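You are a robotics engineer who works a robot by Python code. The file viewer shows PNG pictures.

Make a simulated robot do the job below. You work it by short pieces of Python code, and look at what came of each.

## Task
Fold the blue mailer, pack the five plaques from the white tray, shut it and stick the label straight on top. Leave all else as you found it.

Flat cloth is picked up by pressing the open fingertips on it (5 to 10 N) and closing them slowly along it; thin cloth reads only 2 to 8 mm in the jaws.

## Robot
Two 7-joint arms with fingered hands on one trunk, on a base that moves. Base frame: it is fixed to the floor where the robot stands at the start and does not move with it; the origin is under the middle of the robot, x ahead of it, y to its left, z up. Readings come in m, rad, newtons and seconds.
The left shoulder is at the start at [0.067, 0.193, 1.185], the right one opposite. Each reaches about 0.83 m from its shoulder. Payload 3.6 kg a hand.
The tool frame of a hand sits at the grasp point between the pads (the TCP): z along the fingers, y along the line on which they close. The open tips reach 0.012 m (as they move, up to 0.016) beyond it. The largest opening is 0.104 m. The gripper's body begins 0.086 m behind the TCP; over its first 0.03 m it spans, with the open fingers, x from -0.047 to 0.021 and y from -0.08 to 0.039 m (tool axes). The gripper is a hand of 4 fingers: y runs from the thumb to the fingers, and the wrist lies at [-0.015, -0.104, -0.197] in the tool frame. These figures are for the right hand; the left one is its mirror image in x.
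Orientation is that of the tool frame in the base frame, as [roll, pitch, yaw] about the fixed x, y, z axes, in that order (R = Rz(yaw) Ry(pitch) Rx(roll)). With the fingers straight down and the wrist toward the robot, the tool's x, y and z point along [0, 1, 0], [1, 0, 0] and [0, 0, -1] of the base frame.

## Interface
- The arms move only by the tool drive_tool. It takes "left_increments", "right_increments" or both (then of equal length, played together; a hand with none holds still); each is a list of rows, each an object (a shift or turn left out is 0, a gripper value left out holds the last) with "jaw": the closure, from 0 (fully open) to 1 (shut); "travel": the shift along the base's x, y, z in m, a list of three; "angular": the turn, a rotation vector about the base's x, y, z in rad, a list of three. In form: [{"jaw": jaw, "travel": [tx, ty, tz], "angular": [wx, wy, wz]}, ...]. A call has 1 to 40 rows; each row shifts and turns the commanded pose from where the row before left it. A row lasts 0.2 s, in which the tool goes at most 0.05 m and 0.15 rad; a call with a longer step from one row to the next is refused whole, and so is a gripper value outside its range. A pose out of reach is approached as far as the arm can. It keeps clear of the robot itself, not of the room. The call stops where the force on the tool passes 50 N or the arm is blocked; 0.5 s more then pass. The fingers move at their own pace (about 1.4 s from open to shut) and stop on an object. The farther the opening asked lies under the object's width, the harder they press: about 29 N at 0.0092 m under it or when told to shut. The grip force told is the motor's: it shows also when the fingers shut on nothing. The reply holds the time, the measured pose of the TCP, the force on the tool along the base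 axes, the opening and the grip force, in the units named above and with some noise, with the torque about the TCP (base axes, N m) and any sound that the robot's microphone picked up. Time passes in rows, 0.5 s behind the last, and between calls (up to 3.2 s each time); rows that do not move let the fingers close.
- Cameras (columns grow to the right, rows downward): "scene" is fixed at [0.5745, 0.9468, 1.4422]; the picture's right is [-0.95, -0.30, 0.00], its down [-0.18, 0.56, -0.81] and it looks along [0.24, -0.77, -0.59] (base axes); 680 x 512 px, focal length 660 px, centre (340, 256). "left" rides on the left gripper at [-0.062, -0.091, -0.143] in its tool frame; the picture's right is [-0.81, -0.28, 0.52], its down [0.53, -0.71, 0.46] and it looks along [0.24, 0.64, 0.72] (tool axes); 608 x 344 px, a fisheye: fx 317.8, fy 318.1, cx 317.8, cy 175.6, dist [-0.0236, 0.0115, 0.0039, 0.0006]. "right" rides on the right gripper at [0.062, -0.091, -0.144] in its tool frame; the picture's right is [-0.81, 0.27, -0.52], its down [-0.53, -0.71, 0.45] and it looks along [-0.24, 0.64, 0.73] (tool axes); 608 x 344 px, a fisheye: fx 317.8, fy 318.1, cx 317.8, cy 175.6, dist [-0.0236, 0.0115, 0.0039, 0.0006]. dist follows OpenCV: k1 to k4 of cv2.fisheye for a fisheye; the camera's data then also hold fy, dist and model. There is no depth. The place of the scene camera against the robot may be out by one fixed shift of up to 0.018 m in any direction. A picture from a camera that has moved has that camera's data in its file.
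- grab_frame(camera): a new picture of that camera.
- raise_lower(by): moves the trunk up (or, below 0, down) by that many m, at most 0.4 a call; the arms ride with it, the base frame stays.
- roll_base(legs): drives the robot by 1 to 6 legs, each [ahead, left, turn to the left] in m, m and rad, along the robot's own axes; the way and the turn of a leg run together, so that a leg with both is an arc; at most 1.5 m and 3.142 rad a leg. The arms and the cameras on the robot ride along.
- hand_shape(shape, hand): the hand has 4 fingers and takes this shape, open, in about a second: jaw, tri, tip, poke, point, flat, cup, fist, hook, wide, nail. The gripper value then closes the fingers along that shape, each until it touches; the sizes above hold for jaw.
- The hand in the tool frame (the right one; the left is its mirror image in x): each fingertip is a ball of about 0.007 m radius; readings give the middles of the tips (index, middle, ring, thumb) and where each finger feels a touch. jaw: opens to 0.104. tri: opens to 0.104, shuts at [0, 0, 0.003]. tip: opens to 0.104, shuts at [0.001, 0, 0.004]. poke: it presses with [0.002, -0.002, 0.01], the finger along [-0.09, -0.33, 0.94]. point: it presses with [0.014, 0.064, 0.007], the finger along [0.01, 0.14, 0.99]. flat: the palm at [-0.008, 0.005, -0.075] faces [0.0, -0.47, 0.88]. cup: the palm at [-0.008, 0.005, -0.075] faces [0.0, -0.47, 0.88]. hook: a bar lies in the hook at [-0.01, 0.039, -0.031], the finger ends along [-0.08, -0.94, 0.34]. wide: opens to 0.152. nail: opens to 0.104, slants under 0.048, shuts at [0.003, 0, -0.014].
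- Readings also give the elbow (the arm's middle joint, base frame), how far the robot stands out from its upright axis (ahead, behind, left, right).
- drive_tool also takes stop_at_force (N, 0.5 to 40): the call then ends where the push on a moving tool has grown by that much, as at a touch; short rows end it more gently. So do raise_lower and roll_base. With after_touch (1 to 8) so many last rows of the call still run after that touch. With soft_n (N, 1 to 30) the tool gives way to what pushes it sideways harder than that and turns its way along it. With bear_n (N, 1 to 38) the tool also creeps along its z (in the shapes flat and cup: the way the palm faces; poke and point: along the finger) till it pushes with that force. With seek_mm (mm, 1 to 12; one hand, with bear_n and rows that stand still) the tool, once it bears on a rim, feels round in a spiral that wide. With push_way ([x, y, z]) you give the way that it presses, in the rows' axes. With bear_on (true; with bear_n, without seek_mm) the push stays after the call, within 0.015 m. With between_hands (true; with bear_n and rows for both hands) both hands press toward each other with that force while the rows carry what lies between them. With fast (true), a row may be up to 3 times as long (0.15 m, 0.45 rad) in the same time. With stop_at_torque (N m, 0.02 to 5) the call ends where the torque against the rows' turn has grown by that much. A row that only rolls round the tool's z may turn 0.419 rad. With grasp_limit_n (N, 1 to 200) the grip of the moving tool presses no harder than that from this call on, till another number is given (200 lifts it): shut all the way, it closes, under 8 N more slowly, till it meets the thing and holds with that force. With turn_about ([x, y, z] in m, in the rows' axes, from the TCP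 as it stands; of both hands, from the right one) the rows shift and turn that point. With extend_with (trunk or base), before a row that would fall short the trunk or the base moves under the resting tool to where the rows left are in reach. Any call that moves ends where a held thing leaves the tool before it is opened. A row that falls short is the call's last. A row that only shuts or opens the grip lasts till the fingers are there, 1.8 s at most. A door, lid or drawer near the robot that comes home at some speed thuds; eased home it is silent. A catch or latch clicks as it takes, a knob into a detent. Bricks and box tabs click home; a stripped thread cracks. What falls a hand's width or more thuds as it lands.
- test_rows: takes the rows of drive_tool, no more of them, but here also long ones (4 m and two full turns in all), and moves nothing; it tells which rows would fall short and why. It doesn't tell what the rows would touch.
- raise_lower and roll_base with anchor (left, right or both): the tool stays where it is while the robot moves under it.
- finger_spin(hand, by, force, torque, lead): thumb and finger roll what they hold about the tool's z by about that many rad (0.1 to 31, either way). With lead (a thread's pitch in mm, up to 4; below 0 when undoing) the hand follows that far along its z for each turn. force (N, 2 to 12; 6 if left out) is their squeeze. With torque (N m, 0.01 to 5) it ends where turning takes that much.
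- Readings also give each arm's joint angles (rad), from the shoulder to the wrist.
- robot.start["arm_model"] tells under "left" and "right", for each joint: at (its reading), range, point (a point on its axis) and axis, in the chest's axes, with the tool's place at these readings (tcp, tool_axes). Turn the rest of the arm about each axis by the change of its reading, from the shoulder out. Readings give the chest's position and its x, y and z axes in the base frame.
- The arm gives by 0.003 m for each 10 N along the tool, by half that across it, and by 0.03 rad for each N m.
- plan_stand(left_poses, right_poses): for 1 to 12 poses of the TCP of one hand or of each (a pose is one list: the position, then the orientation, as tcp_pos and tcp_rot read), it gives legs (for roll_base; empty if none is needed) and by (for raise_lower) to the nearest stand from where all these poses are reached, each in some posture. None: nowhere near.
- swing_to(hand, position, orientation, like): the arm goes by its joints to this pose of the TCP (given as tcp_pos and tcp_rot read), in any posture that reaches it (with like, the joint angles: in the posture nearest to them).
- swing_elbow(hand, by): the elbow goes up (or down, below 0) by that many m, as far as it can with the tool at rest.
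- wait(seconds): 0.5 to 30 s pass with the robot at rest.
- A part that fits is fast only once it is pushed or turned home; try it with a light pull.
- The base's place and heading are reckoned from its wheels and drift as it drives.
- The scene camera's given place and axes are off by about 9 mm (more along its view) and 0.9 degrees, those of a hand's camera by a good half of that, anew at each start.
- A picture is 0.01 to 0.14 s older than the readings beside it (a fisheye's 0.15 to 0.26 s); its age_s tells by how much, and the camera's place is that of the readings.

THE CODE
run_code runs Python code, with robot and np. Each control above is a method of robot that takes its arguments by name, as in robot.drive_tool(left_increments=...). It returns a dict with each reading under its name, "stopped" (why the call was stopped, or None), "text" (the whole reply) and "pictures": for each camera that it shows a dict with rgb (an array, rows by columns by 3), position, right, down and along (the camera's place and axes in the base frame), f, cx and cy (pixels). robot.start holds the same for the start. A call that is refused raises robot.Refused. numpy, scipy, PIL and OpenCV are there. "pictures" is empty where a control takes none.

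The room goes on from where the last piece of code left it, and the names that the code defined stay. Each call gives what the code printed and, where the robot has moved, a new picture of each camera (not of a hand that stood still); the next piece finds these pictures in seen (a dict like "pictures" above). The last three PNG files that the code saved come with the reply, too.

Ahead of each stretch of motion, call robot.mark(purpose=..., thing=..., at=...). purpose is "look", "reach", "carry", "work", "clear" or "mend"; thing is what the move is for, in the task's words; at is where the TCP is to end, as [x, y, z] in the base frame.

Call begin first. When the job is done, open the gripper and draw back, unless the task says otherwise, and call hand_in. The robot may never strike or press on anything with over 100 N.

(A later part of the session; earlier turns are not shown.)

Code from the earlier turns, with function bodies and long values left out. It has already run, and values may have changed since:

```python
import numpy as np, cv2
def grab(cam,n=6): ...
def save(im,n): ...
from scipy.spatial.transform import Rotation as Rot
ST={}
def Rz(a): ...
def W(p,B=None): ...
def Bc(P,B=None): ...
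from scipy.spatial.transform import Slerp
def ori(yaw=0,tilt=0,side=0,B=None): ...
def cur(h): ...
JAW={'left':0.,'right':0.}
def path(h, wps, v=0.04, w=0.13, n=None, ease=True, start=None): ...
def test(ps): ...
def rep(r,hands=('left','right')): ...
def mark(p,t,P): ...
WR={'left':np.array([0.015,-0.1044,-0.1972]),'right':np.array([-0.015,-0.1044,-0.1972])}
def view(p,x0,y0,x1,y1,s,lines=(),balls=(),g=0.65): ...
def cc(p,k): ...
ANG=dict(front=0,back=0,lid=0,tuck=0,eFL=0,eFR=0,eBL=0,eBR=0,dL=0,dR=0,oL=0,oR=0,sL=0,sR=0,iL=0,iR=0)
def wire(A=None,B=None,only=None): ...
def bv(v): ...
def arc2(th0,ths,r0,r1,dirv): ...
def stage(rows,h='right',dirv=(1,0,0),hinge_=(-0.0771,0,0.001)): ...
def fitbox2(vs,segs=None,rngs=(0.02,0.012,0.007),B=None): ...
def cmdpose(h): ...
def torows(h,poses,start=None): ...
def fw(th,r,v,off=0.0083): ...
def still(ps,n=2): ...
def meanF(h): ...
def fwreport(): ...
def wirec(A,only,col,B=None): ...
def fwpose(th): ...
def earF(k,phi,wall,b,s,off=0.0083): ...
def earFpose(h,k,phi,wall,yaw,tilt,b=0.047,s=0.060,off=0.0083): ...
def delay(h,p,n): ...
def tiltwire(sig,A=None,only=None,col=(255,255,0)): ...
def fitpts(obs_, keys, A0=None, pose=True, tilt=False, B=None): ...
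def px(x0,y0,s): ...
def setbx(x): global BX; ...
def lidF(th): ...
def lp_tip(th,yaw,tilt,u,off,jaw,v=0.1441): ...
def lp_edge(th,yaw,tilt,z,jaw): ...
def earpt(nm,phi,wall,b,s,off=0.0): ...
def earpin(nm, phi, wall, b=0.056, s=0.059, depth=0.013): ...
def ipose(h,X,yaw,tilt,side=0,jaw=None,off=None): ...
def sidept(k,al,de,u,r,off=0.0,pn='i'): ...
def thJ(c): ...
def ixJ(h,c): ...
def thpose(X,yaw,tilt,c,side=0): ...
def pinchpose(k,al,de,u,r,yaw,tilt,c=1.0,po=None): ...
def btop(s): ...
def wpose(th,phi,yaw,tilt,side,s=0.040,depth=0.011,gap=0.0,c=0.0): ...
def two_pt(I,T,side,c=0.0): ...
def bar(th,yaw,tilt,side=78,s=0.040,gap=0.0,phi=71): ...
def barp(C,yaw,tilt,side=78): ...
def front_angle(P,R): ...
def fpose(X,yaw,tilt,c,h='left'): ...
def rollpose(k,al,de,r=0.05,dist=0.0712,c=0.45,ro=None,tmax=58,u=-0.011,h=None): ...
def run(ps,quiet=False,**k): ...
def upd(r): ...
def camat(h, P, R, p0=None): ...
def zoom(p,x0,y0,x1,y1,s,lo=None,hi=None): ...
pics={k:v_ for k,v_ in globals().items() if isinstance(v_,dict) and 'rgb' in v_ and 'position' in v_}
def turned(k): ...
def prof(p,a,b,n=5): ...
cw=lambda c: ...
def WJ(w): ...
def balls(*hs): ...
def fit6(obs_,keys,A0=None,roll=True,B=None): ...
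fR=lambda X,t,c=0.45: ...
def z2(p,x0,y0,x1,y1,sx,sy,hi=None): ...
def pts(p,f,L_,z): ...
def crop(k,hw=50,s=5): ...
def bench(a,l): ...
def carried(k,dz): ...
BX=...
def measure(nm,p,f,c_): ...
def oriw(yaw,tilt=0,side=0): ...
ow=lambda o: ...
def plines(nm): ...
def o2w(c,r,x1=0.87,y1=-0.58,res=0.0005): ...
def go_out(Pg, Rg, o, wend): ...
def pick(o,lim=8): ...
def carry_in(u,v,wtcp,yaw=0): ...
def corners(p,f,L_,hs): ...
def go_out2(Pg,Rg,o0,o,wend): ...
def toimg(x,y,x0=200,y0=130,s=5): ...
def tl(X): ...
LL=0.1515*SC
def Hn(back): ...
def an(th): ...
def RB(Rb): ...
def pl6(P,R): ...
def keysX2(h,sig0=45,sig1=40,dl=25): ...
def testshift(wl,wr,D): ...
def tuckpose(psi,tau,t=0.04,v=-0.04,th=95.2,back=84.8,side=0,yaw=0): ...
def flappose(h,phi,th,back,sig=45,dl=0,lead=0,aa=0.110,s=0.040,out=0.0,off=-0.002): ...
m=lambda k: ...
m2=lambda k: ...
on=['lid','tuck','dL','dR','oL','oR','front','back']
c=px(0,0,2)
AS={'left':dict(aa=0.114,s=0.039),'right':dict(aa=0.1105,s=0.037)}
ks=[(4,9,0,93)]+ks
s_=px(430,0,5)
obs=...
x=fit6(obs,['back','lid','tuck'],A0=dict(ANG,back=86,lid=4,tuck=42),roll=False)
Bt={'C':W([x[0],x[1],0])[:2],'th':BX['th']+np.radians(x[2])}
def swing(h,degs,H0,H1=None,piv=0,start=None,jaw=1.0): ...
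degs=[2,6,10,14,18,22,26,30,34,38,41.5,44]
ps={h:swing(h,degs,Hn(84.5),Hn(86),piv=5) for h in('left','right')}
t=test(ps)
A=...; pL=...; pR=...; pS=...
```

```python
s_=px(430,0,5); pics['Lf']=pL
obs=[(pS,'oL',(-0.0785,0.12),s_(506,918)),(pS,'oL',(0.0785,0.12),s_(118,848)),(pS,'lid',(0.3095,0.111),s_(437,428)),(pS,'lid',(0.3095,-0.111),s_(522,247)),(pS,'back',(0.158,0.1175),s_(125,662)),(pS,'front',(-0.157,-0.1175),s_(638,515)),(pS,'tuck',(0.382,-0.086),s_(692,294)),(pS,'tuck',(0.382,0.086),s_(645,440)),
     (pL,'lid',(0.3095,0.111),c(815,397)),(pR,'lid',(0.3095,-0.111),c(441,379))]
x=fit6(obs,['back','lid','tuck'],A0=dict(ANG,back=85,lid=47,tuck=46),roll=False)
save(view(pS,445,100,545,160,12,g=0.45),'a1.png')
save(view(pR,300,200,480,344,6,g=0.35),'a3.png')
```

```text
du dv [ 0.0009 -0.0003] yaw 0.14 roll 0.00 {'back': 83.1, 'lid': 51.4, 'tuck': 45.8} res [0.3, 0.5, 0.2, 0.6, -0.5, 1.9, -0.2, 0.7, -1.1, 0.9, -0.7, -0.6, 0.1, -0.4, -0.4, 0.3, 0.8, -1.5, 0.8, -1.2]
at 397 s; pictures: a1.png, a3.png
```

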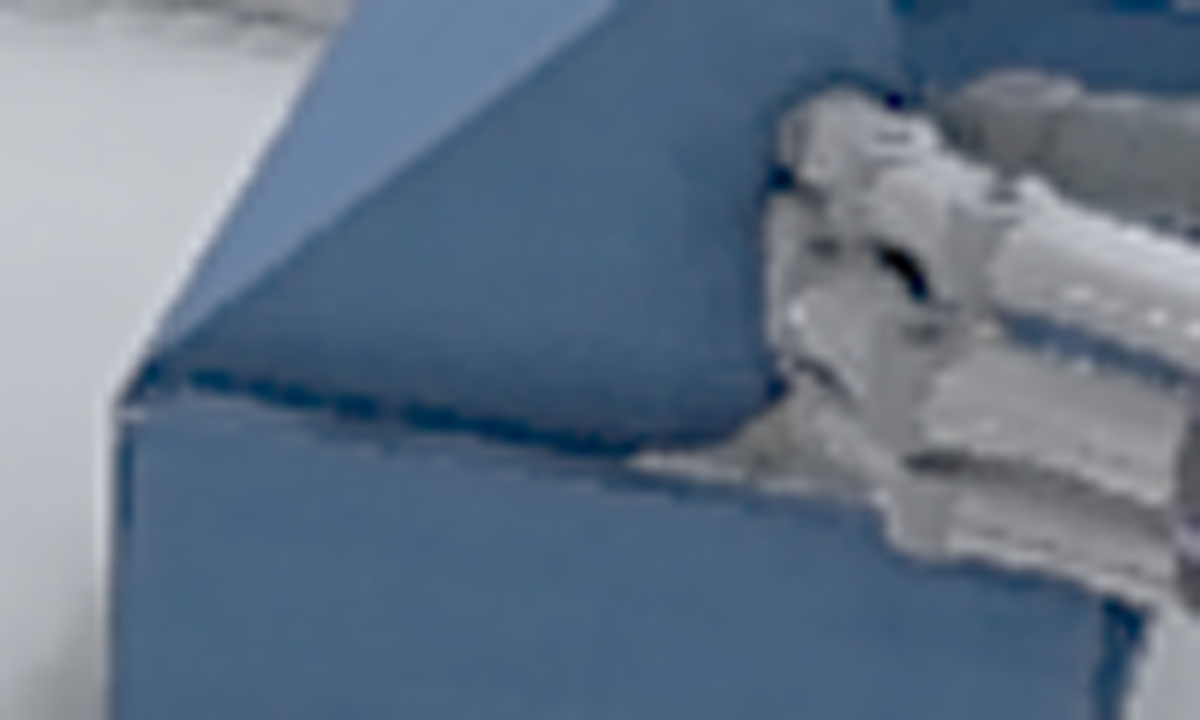

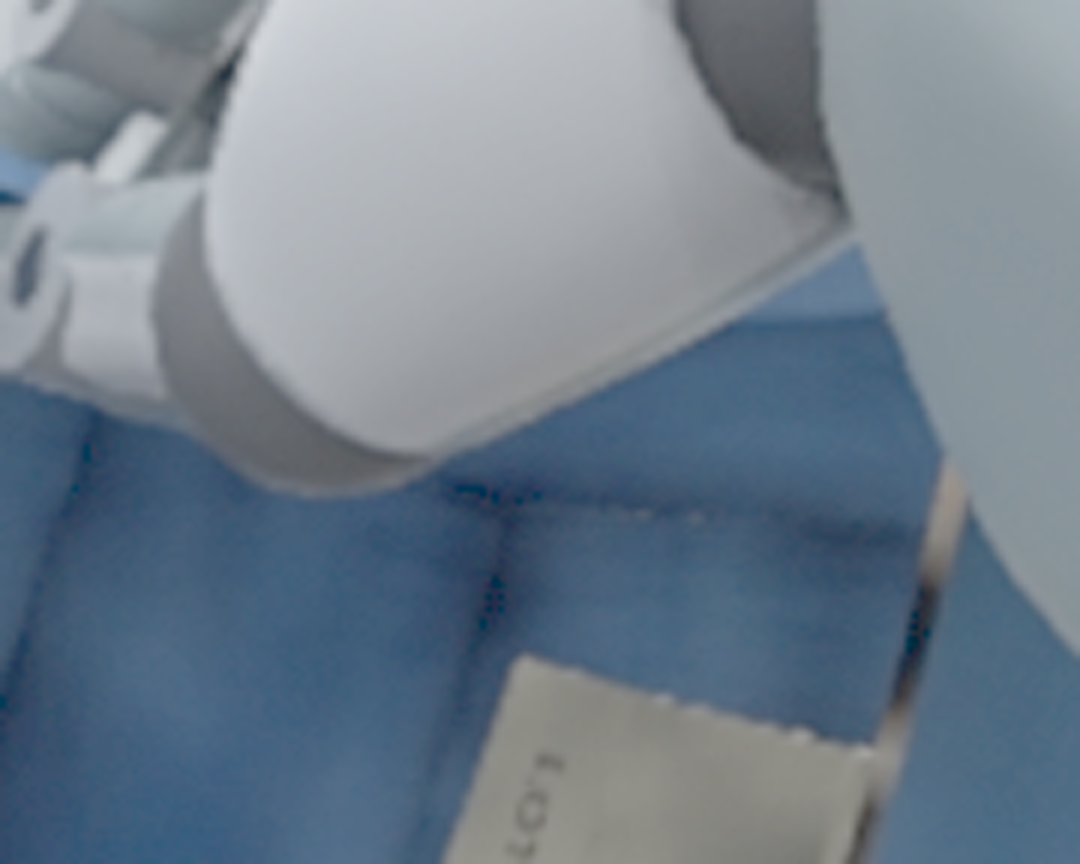

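```python
setbx([0.0005,0,0.1]); ANG.update(back=84,lid=50.5,tuck=46)
def gripose(th,psi,af=0.11,t=0.042,v=-0.025,back=84.5,lift=0.0,liftt=None):
    a,n=an(th); H=Hn(back); K=H+LL*a; p=np.radians(psi); d=a*np.cos(p)+n*np.sin(p); m=-(n*np.cos(p)-a*np.sin(p))
    Fi=H+af*a-(0.008+lift)*n; Th=K+t*d+(0.008+(lift if liftt is None else liftt))*m; y=Fi-Th; L=np.linalg.norm(y); tau=np.degrees(np.arctan2(y[2],y[0])); R=ori(0,tau)
    return W((Fi+Th)/2+[0,v,0])-0.0035*R[:,2],R,L-0.0155,tau
for k in [(41,46),(39,60),(37,75),(36,90),(35,98),(27,98),(20,96)]:
    P,R,o,tau=gripose(*k); print(k,Bc(P).round(3),round(o,3),round(tau,1))
ps={}
for h,m_ in(('left',1),('right',-1)):
    ev=Rz(BX['th'])@np.array([0,m_,0.]); q=swing(h,[1.5,3,4.5],Hn(84.5),piv=7)
    ps[h]=[(P+ev*0.004*k,R,j) for (P,R,j),k in zip(q,(0.1,0.5,1.0))]
P,R,_=ps['right'][-1]; b=Bc(P); G,Rg,o,tau=gripose(41,46,lift=0.012); g=Bc(G)
sl=Slerp([0,1],Rot.from_matrix([R,Rg])); m=lambda k:sl(k).as_matrix()
p1=[(P,R,ow(0.012)),(P,R,ow(0.026))]
j0=JAW['right']; JAW['right']=ow(0.026)
p2=path('right',[(W(b+[-0.03,-0.006,0.004]),R,ow(0.028)),(W(b+[-0.052,-0.035,0.014]),m(0.06),ow(0.03)),(W([-0.08,-0.185,0.185]),m(0.35),ow(0.04)),(W([-0.06,-0.16,0.24]),m(0.7),ow(0.055)),(W([g[0],-0.07,0.228]),m(0.97),ow(o)),(G,Rg,ow(o))],v=0.035,w=0.14,start=(P,R)); JAW['right']=j0
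psA=ps; psB={'right':p1+p2}
test({'right':ps['right']+p1+p2,'left':ps['left']+[ps['left'][-1]]*len(p1+p2)})
for P,R,j in p2:
    o_=0.152*(1-j)/2+0.008
    print(Bc(P).round(3),'thumb',Bc(P+R@[0,-o_,0.003]).round(3),'index',Bc(P+R@[0.006,o_,0.004]).round(3),'ring',Bc(P+R@[-0.028,o_,0]).round(3),'cam',Bc(P+R@[0.062,-0.091,-0.144]).round(3),'wrist',Bc(P+R@WR['right']).round(3))
```

```text
{'C': array([ 0.6182, -0.3807]), 'th': np.float64(-0.0820304748437335)} -4.700000000000001
(41, 46) [-0.031 -0.025  0.175] 0.067 -17.6
(39, 60) [-0.035 -0.025  0.165] 0.064 -8.5
(37, 75) [-0.036 -0.025  0.156] 0.06 1.1
(36, 90) [-0.035 -0.025  0.149] 0.054 9.8
(35, 98) [-0.034 -0.025  0.145] 0.051 14.9
(27, 98) [-0.042 -0.025  0.128] 0.051 22.9
(20, 96) [-0.047 -0.025  0.113] 0.052 28.8
{'right': 24, 'left': 24} every row is in reach
left fingertips at the last pose, as now bent (base frame): [[0.603, -0.265, 0.908], [0.604, -0.267, 0.891], [0.598, -0.268, 0.875], [0.598, -0.279, 0.905]]
right fingertips at the last pose, as now bent (base frame): [[0.593, -0.395, 0.96], [0.593, -0.413, 0.959], [0.592, -0.43, 0.965], [0.58, -0.4, 0.965]]
[-0.046 -0.116  0.125] thumb [-0.049 -0.095  0.127] index [-0.036 -0.136  0.128] ring [-0.041 -0.134  0.094] cam [-0.207 -0.078  0.199] wrist [-0.265 -0.071  0.125]
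[-0.074 -0.135  0.132] thumb [-0.078 -0.113  0.134] index [-0.062 -0.156  0.136] ring [-0.069 -0.155  0.102] cam [-0.233 -0.1    0.211] wrist [-0.294 -0.099  0.139]
[-0.08  -0.155  0.142] thumb [-0.086 -0.132  0.143] index [-0.066 -0.175  0.146] ring [-0.075 -0.177  0.113] cam [-0.236 -0.127  0.229] wrist [-0.302 -0.136  0.162]
[-0.08  -0.167  0.152] thumb [-0.089 -0.144  0.152] index [-0.064 -0.187  0.157] ring [-0.075 -0.192  0.125] cam [-0.232 -0.144  0.249] wrist [-0.301 -0.165  0.188]
[-0.08  -0.177  0.163] thumb [-0.092 -0.153  0.162] index [-0.062 -0.195  0.168] ring [-0.074 -0.204  0.138] cam [-0.226 -0.158  0.269] wrist [-0.297 -0.189  0.215]
[-0.08  -0.183  0.174] thumb [-0.094 -0.16   0.172] index [-0.059 -0.2    0.179] ring [-0.073 -0.213  0.15 ] cam [-0.22  -0.168  0.289] wrist [-0.291 -0.209  0.243]
[-0.08  -0.185  0.185] thumb [-0.097 -0.163  0.181] index [-0.056 -0.201  0.189] ring [-0.071 -0.217  0.163] cam [-0.212 -0.172  0.308] wrist [-0.283 -0.223  0.271]
[-0.079 -0.184  0.197] thumb [-0.099 -0.163  0.193] index [-0.053 -0.198  0.201] ring [-0.068 -0.218  0.177] cam [-0.203 -0.172  0.328] wrist [-0.271 -0.231  0.301]
[-0.076 -0.181  0.21 ] thumb [-0.1   -0.161  0.206] index [-0.048 -0.194  0.213] ring [-0.063 -0.216  0.192] cam [-0.191 -0.169  0.349] wrist [-0.256 -0.235  0.331]
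[-0.072 -0.176  0.223] thumb [-0.099 -0.158  0.219] index [-0.041 -0.187  0.225] ring [-0.056 -0.212  0.206] cam [-0.178 -0.162  0.369] wrist [-0.238 -0.235  0.361]
[-0.068 -0.171  0.233] thumb [-0.097 -0.154  0.23 ] index [-0.034 -0.179  0.234] ring [-0.048 -0.207  0.219] cam [-0.164 -0.153  0.386] wrist [-0.217 -0.231  0.388]
[-0.062 -0.164  0.239] thumb [-0.094 -0.15   0.237] index [-0.027 -0.17   0.238] ring [-0.039 -0.199  0.226] cam [-0.149 -0.141  0.397] wrist [-0.195 -0.223  0.409]
[-0.057 -0.154  0.24 ] thumb [-0.092 -0.143  0.239] index [-0.02  -0.158  0.236] ring [-0.03  -0.19   0.227] cam [-0.134 -0.126  0.401] wrist [-0.172 -0.21   0.423]
[-0.048 -0.137  0.238] thumb [-0.086 -0.127  0.24 ] index [-0.008 -0.138  0.232] ring [-0.016 -0.171  0.227] cam [-0.116 -0.102  0.403] wrist [-0.145 -0.186  0.434]
[-0.038 -0.113  0.236] thumb [-0.079 -0.106  0.24 ] index [ 0.004 -0.112  0.226] ring [-0.002 -0.146  0.224] cam [-0.097 -0.07   0.402] wrist [-0.116 -0.154  0.441]
[-0.03  -0.087  0.232] thumb [-0.074 -0.083  0.239] index [ 0.013 -0.084  0.218] ring [ 0.01  -0.118  0.219] cam [-0.082 -0.036  0.398] wrist [-0.09  -0.117  0.445]
[-0.027 -0.063  0.225] thumb [-0.073 -0.062  0.235] index [ 0.016 -0.058  0.208] ring [ 0.016 -0.092  0.211] cam [-0.073 -0.004  0.39 ] wrist [-0.074 -0.083  0.443]
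[-0.027 -0.038  0.2  ] thumb [-0.072 -0.038  0.211] index [ 0.016 -0.032  0.183] ring [ 0.017 -0.066  0.186] cam [-0.071  0.023  0.365] wrist [-0.069 -0.055  0.419]
[-0.028 -0.025  0.185] thumb [-0.073 -0.025  0.196] index [ 0.015 -0.019  0.167] ring [ 0.016 -0.053  0.171] cam [-0.071  0.037  0.35 ] wrist [-0.067 -0.04   0.405]
at 397 s; pictures: scene
```

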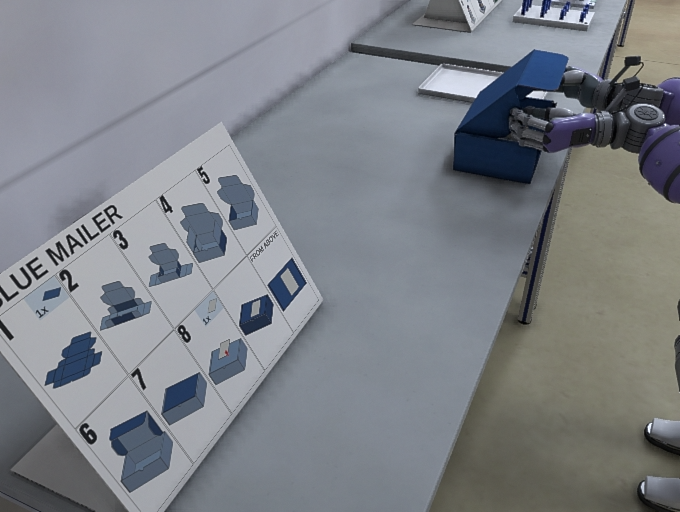

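```python
mark('work','lid of the mailer',psA['right'][-1][0]); r=run(psA,stop_at_force=8)
if not r['stopped']:
    mark('reach','lid and tuck flap of the mailer',G); r=run(psB); rep(r,['left'])
pL=cc(grab('left'),'left'); pR=cc(grab('right'),'right'); pS=cc(grab('scene'),'scene'); A=dict(ANG,back=84.5,lid=54.5,dL=91,dR=90)
save(view(pL,0,0,608,344,2,lines=wire(A,only=on),g=0.5),'a2.png')
save(view(pR,0,0,608,344,2,lines=wire(A,only=on),g=0.5,balls=balls('right')),'a3.png')
save(view(pS,430,0,600,200,5,lines=wire(A,only=['lid','tuck','oL','front'])),'a1.png')
```

```text
t 397.9 stopped: None
  left box [-0.0302  0.1106  0.1227] F [-0.4  0.2  3.5] M [ 0.18 -0.14  0.14] w 0.0005 gf 14.3
    tips [[-0.0256, 0.1144, 0.1273], [-0.025, 0.1134, 0.1103], [-0.0297, 0.1128, 0.0938], [-0.0299, 0.0999, 0.1235]]
  right box [-0.0276 -0.1116  0.1212] F [-1.9 -2.1  2.2] M [-0.09 -0.13 -0.12] w 0.0003 gf 14.1
    tips [[-0.0224, -0.1141, 0.1286], [-0.0222, -0.1142, 0.1095], [-0.0287, -0.1154, 0.0933], [-0.027, -0.1001, 0.1233]]
  * left_touch [[-0.0061, -0.0008, 0.0044], [0.0139, 0.0014, 0.0089], [0.0282, -0.0004, 0.0018], [-0.0009, -0.0055, -0.002]]
  * right_touch [[0.0065, -0.0012, 0.0059], [-0.0108, 0.0015, 0.0068], [-0.0276, 0.0007, 0.001], [0.0008, -0.0049, 0.0013]]
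  * left joints allow a turn about the tool's z of [4.538, -2.269]
  * right joints allow a turn about the tool's z of [2.269, -4.712]
t 403.3 stopped: None
  right box [-0.0302 -0.0247  0.1842] F [-1.  0.  0.] M [ 0.   -0.02  0.  ] w 0.0788 gf 0.1
    tips [[0.0112, -0.0195, 0.1667], [0.0111, -0.0357, 0.1664], [0.0128, -0.0527, 0.1691], [-0.0746, -0.025, 0.1953]]
  * left_touch [[-0.0064, -0.0007, 0.0037], [0.0119, 0.0008, 0.0063], [0.0277, -0.0001, -0.0002], [-0.0004, -0.0059, -0.0017]]
  * right joints allow a turn about the tool's z of [1.571, -1.92]
t 403.3 stopped: None
  left box [-0.0287  0.1104  0.1213] F [-0.2 -0.2  1.3] M [ 0.15 -0.05  0.12] w 0.0015 gf 14.5
    tips [[-0.024, 0.1142, 0.1259], [-0.0246, 0.1129, 0.1107], [-0.0284, 0.1127, 0.0924], [-0.0285, 0.1002, 0.1229]]
  * left_touch [[-0.0064, -0.0007, 0.0037], [0.0119, 0.0008, 0.0063], [0.0277, -0.0001, -0.0002], [-0.0004, -0.0059, -0.0017]]
  * right joints allow a turn about the tool's z of [1.571, -1.92]
at 403 s; pictures: scene, right, left, a2.png, a3.png, a1.png
```

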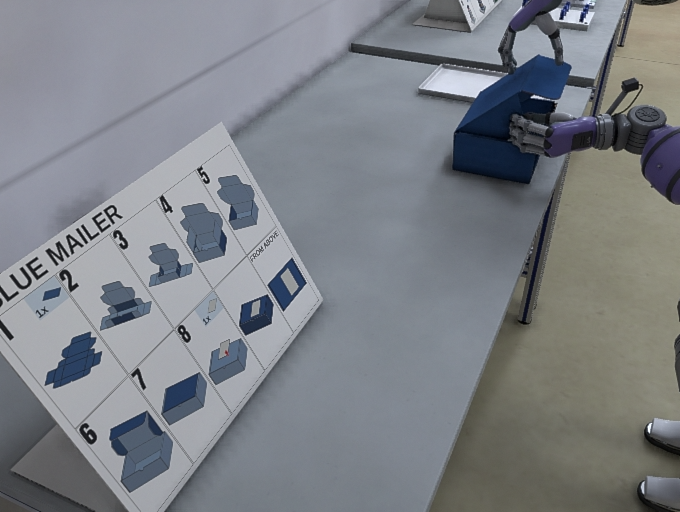

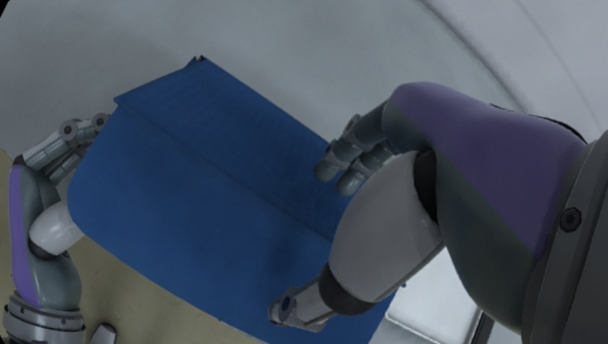

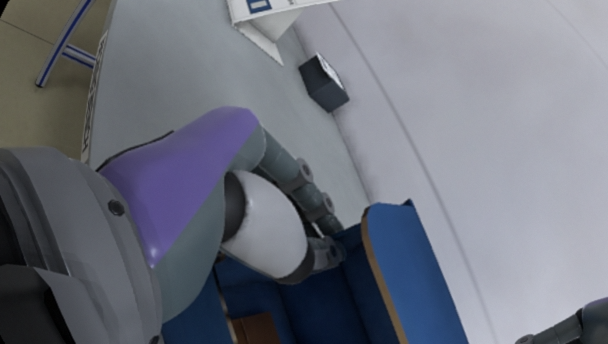

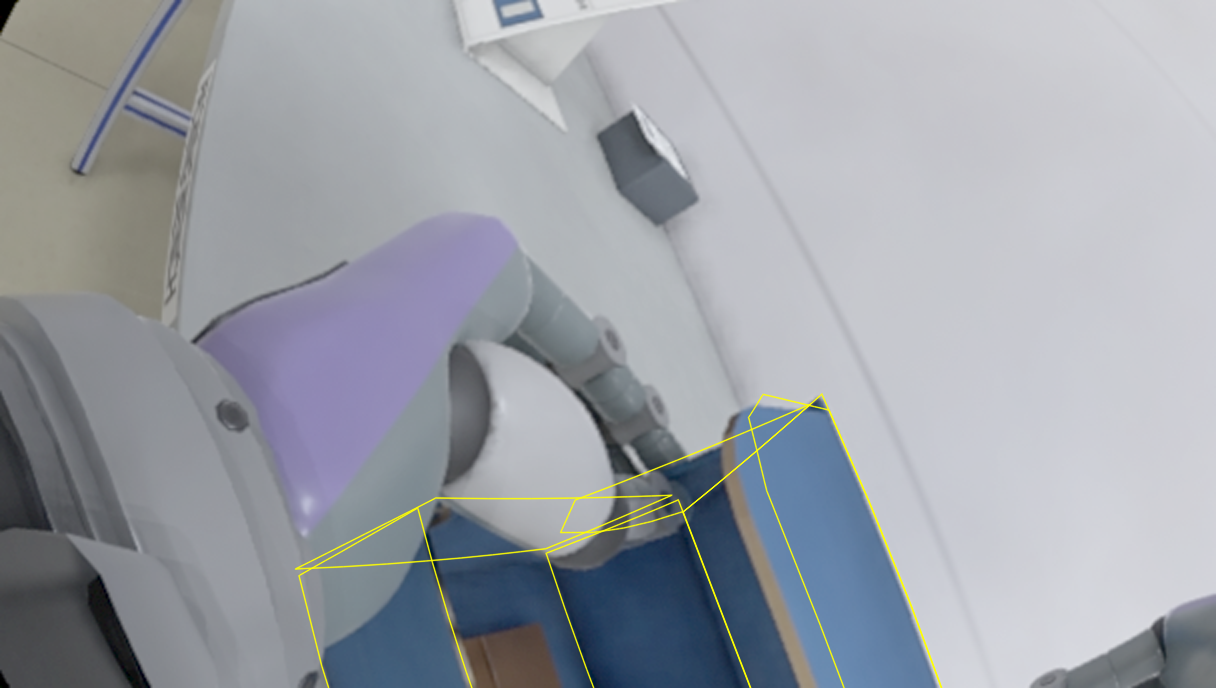

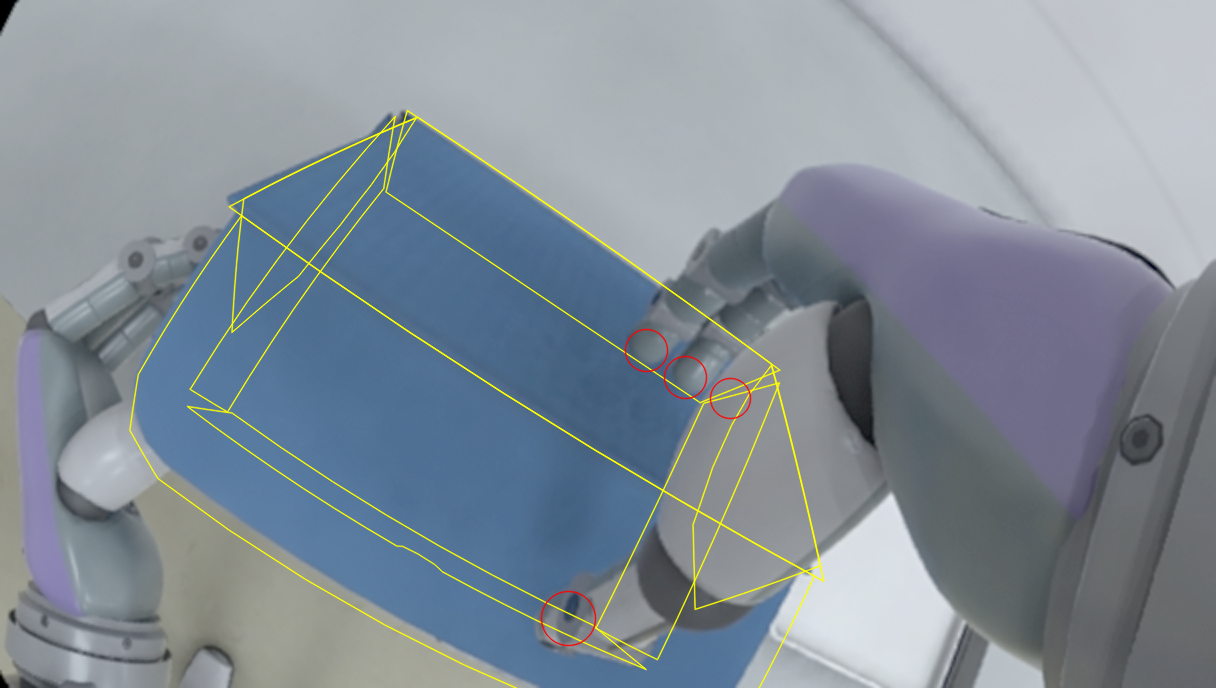

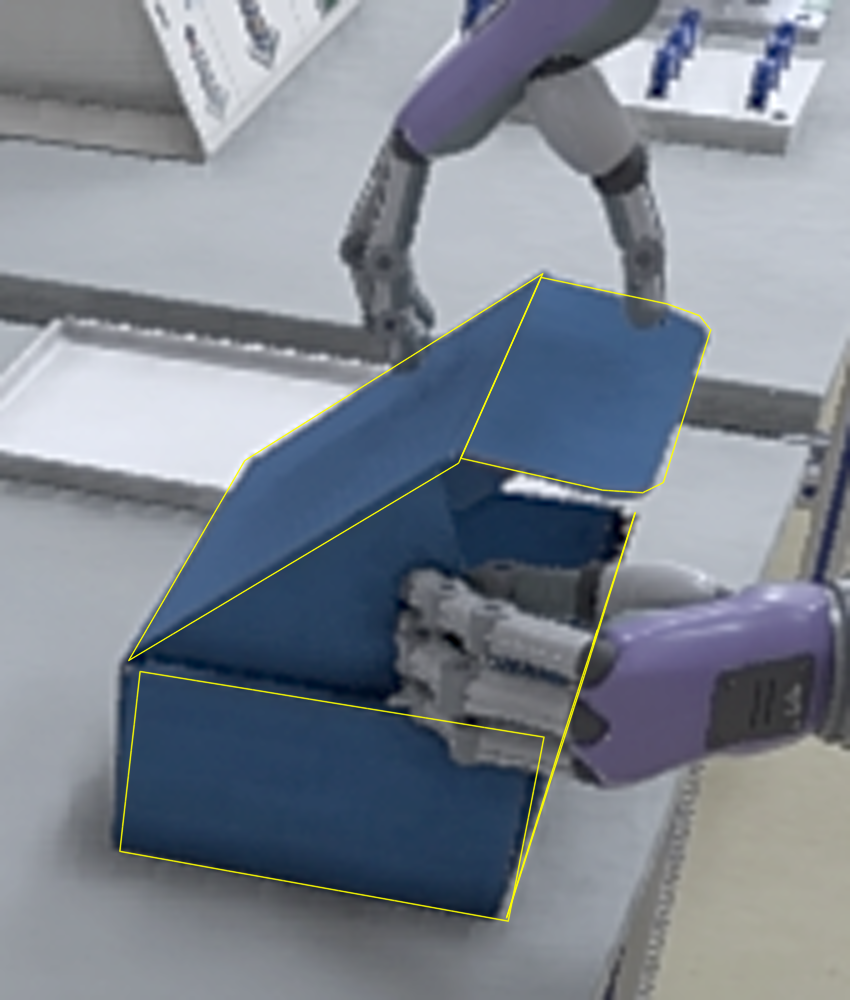

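```python
setbx([0.0015,0,0.0])
pr=[gripose(41,48,lift=0.006),gripose(41,48,lift=0.001),gripose(40.3,49)]
pr=[(P,R,ow(o)) for P,R,o,_ in pr]; pr.append(pr[-1])
mark('work','lid and tuck flap of the mailer',pr[-1][0]); r=run({'right':pr}); rep(r,['left'])
P,R=cur('left'); b=Bc(P); Rg=ori(0,70); sl=Slerp([0,1],Rot.from_matrix([R,Rg])); m=lambda k:sl(k).as_matrix(); jo=lambda o:1-o/0.104
q1=[(P,R,jo(0.012)),(P,R,jo(0.026))]
j0=JAW['left']; JAW['left']=jo(0.026)
q2=path('left',[(W(b+[-0.03,0.006,0.004]),R,jo(0.028)),(W(b+[-0.055,0.035,0.012]),m(0.06),jo(0.03)),(W([-0.115,0.20,0.16]),m(0.45),jo(0.035)),(W([-0.14,0.26,0.20]),Rg,jo(0.04))],v=0.035,w=0.14); JAW['left']=j0
psL={'left':q1+q2}; t=test(psL)
save(view(cc(grab('scene'),'scene'),430,0,600,200,5,lines=wire(dict(A,lid=55.2,tuck=49),only=['lid','tuck','oL','front'])),'a1.png')
```

```text
{'C': array([ 0.6197, -0.3808]), 'th': np.float64(-0.0820304748437335)} -4.700000000000001
t 404.6 stopped: None
  right box [-0.0308 -0.0258  0.1738] F [ 0.1 -0.5 -1. ] M [0.01 0.01 0.02] w 0.0654 gf 0.1
    tips [[0.0062, -0.0198, 0.1583], [0.007, -0.0372, 0.1593], [0.0094, -0.0537, 0.1616], [-0.0669, -0.0255, 0.1815]]
  * left_touch [[-0.0054, -0.001, 0.0038], [0.0121, 0.0017, 0.0066], [0.0279, 0.0, 0.001], [-0.0007, -0.0055, -0.0023]]
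  * right joints allow a turn about the tool's z of [1.745, -2.094]
t 404.6 stopped: None
  left box [-0.0301  0.1105  0.1214] F [ 0.  -0.5  1.6] M [ 0.17 -0.08  0.08] w 0.0015 gf 14.2
    tips [[-0.0254, 0.1143, 0.126], [-0.026, 0.113, 0.1108], [-0.0298, 0.1128, 0.0925], [-0.0299, 0.1003, 0.123]]
  * left_touch [[-0.0054, -0.001, 0.0038], [0.0121, 0.0017, 0.0066], [0.0279, 0.0, 0.001], [-0.0007, -0.0055, -0.0023]]
  * right joints allow a turn about the tool's z of [1.745, -2.094]
{'left': 17} every row is in reach
left fingertips at the last pose, as now bent (base frame): [[0.505, -0.117, 0.984], [0.508, -0.101, 0.984], [0.506, -0.083, 0.986], [0.501, -0.112, 0.971]]
at 405 s; pictures: scene, right, a1.png
```

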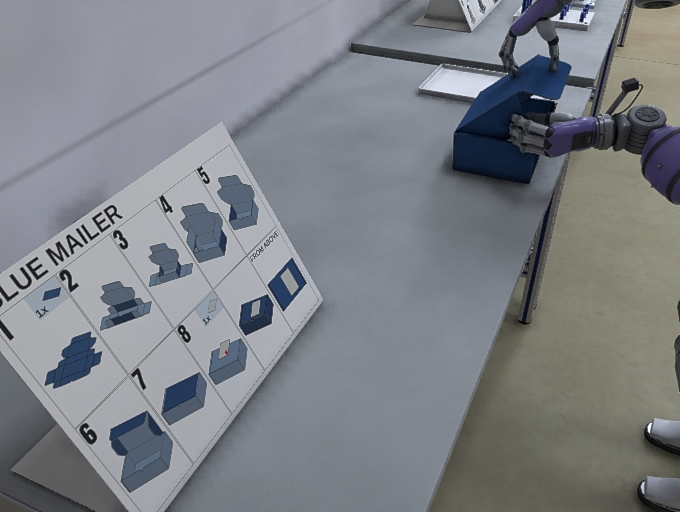

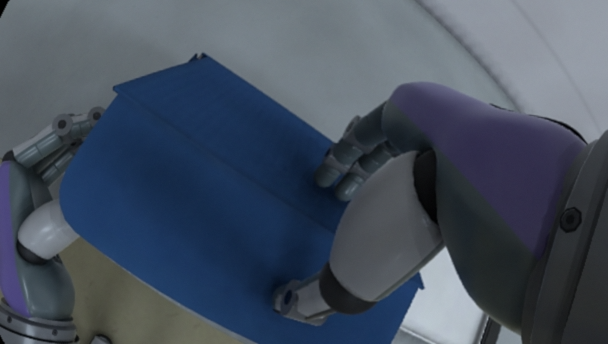

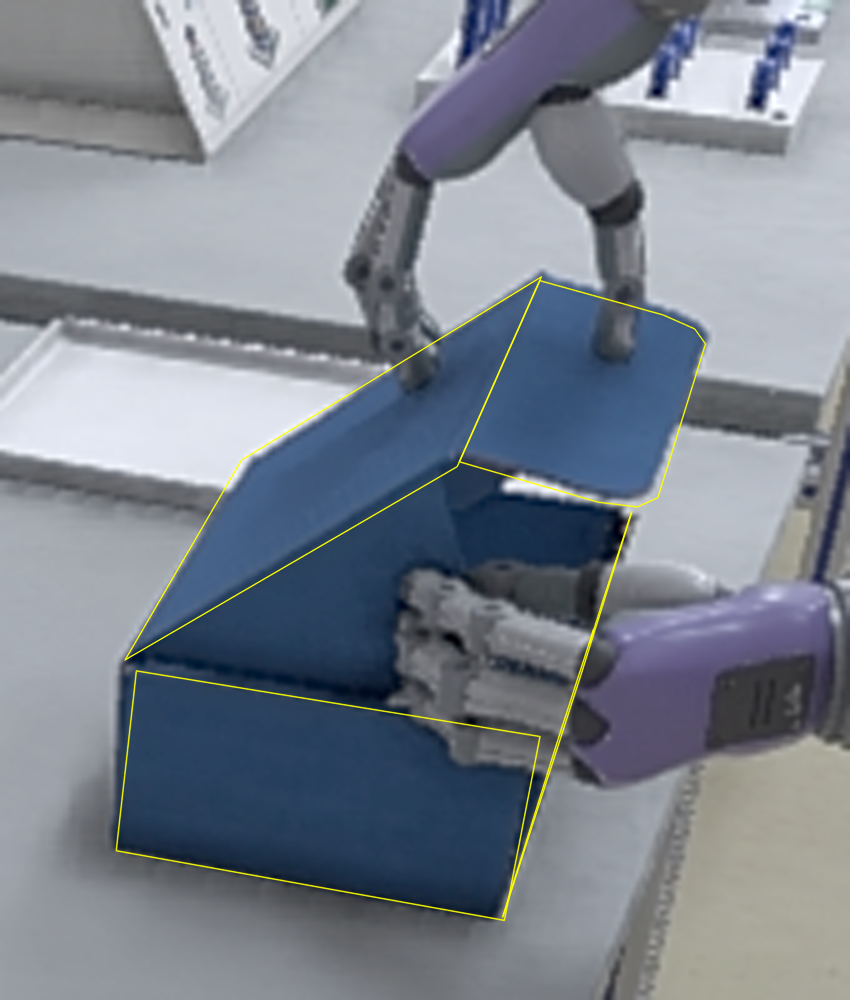

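```python
seq=[(40,52,None),(39.3,58,None),(38.6,64,0.0615),(38,70,None),(37.4,76,0.058),(36.8,82,None),(36.2,88,0.0545),(35.6,94,None),(35,99,0.051)]
Pr,Rr=cur('right'); j=JAW['right']; pr=[(Pr,Rr,j)]*6
for th,p,o in seq:
    P,R,o_,_=gripose(th,p); j=j if o is None else ow(o); pr.append((P,R,j))
pr+=[pr[-1]]*(len(psL['left'])-len(pr))
ps={'left':psL['left'],'right':pr}; t=test(ps)
if 'every row' in t:
    mark('work','tuck flap of the mailer',pr[-1][0]); r=run(ps)
pR=cc(grab('right'),'right'); pS=cc(grab('scene'),'scene'); A=dict(ANG,back=84.5,lid=60.5,dL=90,dR=90,tuck=99)
save(view(pR,0,0,608,344,2,lines=wire(A,only=['lid','tuck','front','oL']),g=0.5,balls=balls('right')),'a3.png')
save(view(pS,440,30,600,200,6,lines=wire(A,only=['lid','tuck','oL','front'])),'a1.png')
```

```text
{'left': 17, 'right': 17} every row is in reach
left fingertips at the last pose, as now bent (base frame): [[0.505, -0.117, 0.984], [0.508, -0.101, 0.984], [0.506, -0.083, 0.986], [0.501, -0.112, 0.971]]
right fingertips at the last pose, as now bent (base frame): [[0.625, -0.401, 0.933], [0.624, -0.418, 0.933], [0.622, -0.434, 0.936], [0.55, -0.4, 0.913]]
t 409.9 stopped: None
  left box [-0.1402  0.2596  0.2002] F [ 0.7 -1.   0.4] M [-0.03 -0.01  0.  ] w 0.0381 gf 0.2
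    tips [[-0.1279, 0.2542, 0.2245], [-0.1268, 0.2704, 0.2239], [-0.1307, 0.2877, 0.2258], [-0.1463, 0.2597, 0.1737]]
  right box [-0.0346 -0.0243  0.1446] F [-1.7 -0.5  2. ] M [0.   0.09 0.02] w 0.0498 gf 0.2
    tips [[-0.0043, -0.0184, 0.149], [-0.002, -0.0358, 0.1497], [-0.0064, -0.0522, 0.1517], [-0.0656, -0.0239, 0.1326]]
  * right_touch [None, None, None, [0.0, -0.0299, 0.008]]
  * left joints allow a turn about the tool's z of [1.92, -1.047]
  * right joints allow a turn about the tool's z of [0.698, -4.189]
at 410 s; pictures: scene, right, left, a3.png, a1.png
```

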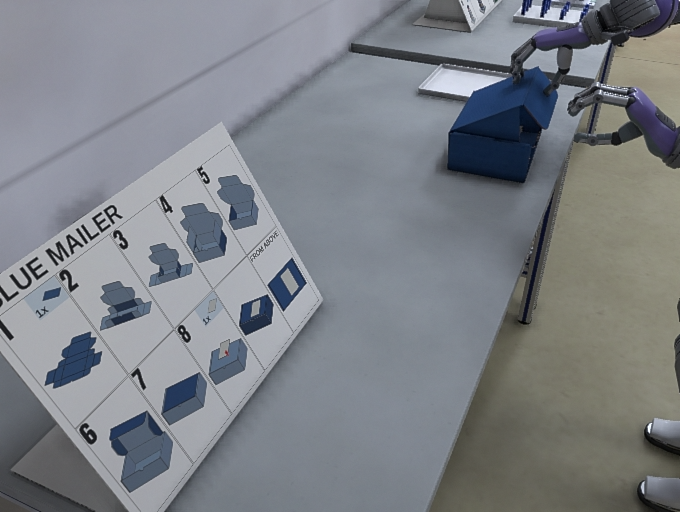

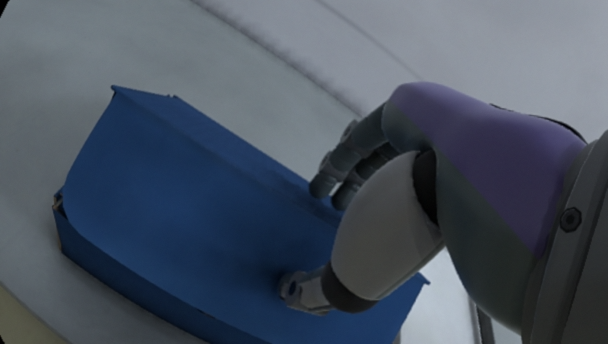

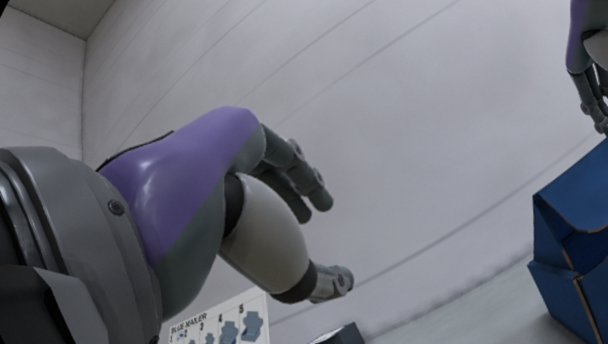

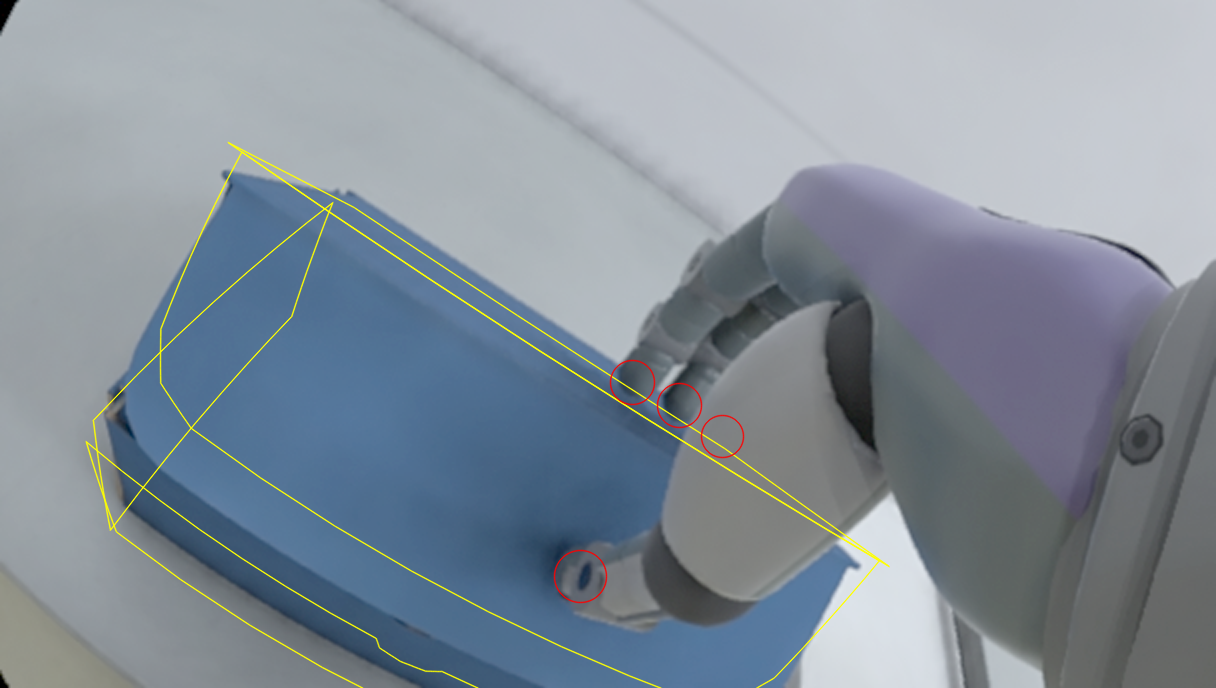

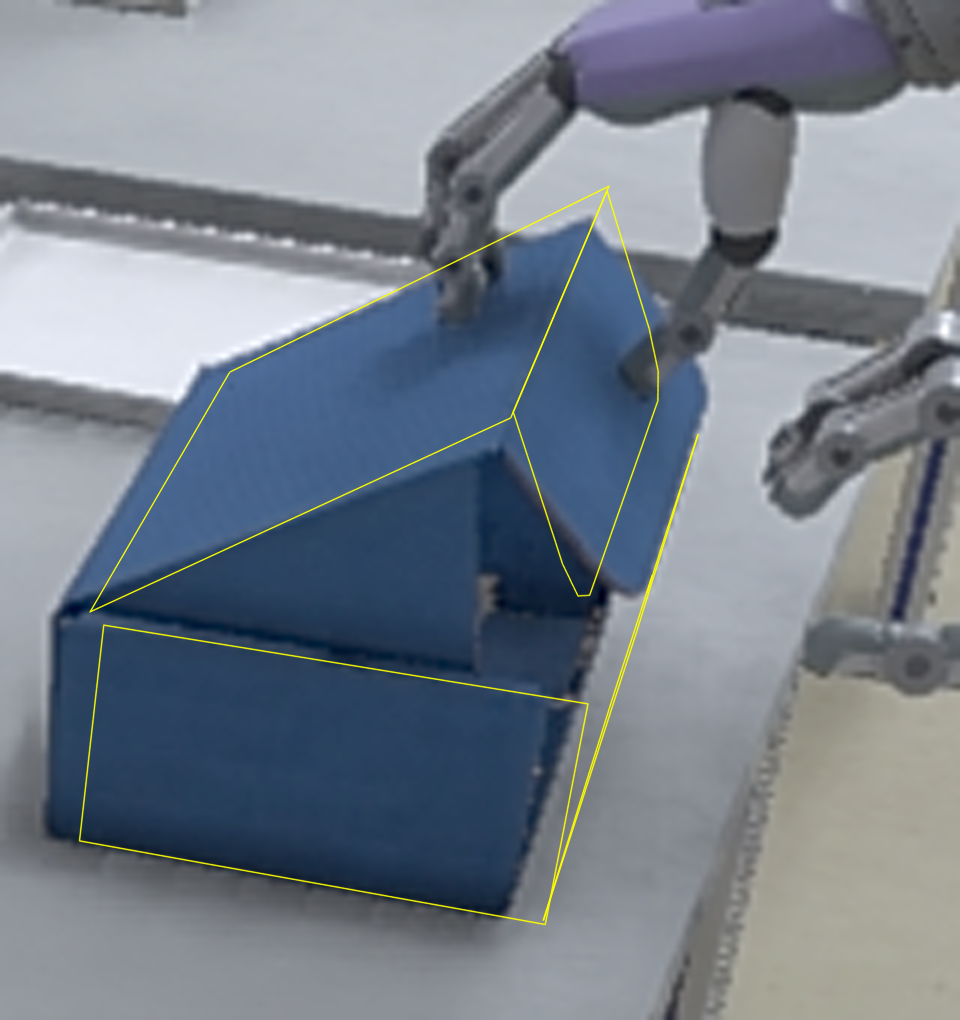

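```python
s_=px(440,30,6); pL=cc(grab('left'),'left')
obs=[(pS,'oL',(-0.0785,0.12),s_(510,915)),(pS,'oL',(0.0785,0.12),s_(48,833)),(pS,'lid',(0.3095,0.111),s_(500,452)),(pS,'lid',(0.3095,-0.111),s_(592,220)),(pS,'back',(0.158,0.1175),s_(56,612)),(pS,'back',(0.158,-0.1175),s_(203,368)),(pS,'tuck',(0.382,-0.086),s_(706,405)),(pS,'tuck',(0.382,0.086),s_(647,582)),
     (pR,'lid',(0.3095,0.111),c(224,173)),(pR,'lid',(0.3095,-0.111),c(858,566)),(pR,'front',(-0.157,0.1175),c(108,417)),(pR,'front',(-0.0775,0.1175),c(126,503)),(pR,'back',(0.158,0.1175),c(349,191))]
x=fit6(obs,['front','back','lid','tuck'],A0=dict(ANG,back=84.5,lid=68,tuck=68),roll=False)
Bt={'C':W([x[0],x[1],0])[:2],'th':BX['th']+np.radians(x[2])}; A=dict(ANG,dL=90,dR=90,**dict(zip(['front','back','lid','tuck'],x[4:])))
save(view(pR,0,0,608,344,2,lines=wire(A,Bt,only=['lid','tuck','front','oL']),g=0.5,balls=balls('right')),'a3.png')
save(view(pS,440,30,600,200,6,lines=wire(A,Bt,only=['lid','tuck','oL','front'])),'a1.png')
save(view(pL,488,120,608,344,5,lines=wire(A,Bt,only=['lid','tuck','oL','front']),g=0.5),'a2.png')
```

```text
du dv [0.0137 0.0019] yaw 0.57 roll -0.00 {'front': 83.7, 'back': 86.3, 'lid': 63.8, 'tuck': 73.2} res [-0.6, 0.7, -1.1, 0.8, -0.9, 0.0, -0.7, -0.6, -0.4, 1.0, -0.7, -0.8, 0.1, -1.4, 0.2, 1.8, -0.9, -1.0, 0.1, 1.0, -0.9, -0.7, 2.4, 2.6, 0.4, -0.9]
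at 410 s; pictures: a3.png, a1.png, a2.png
```

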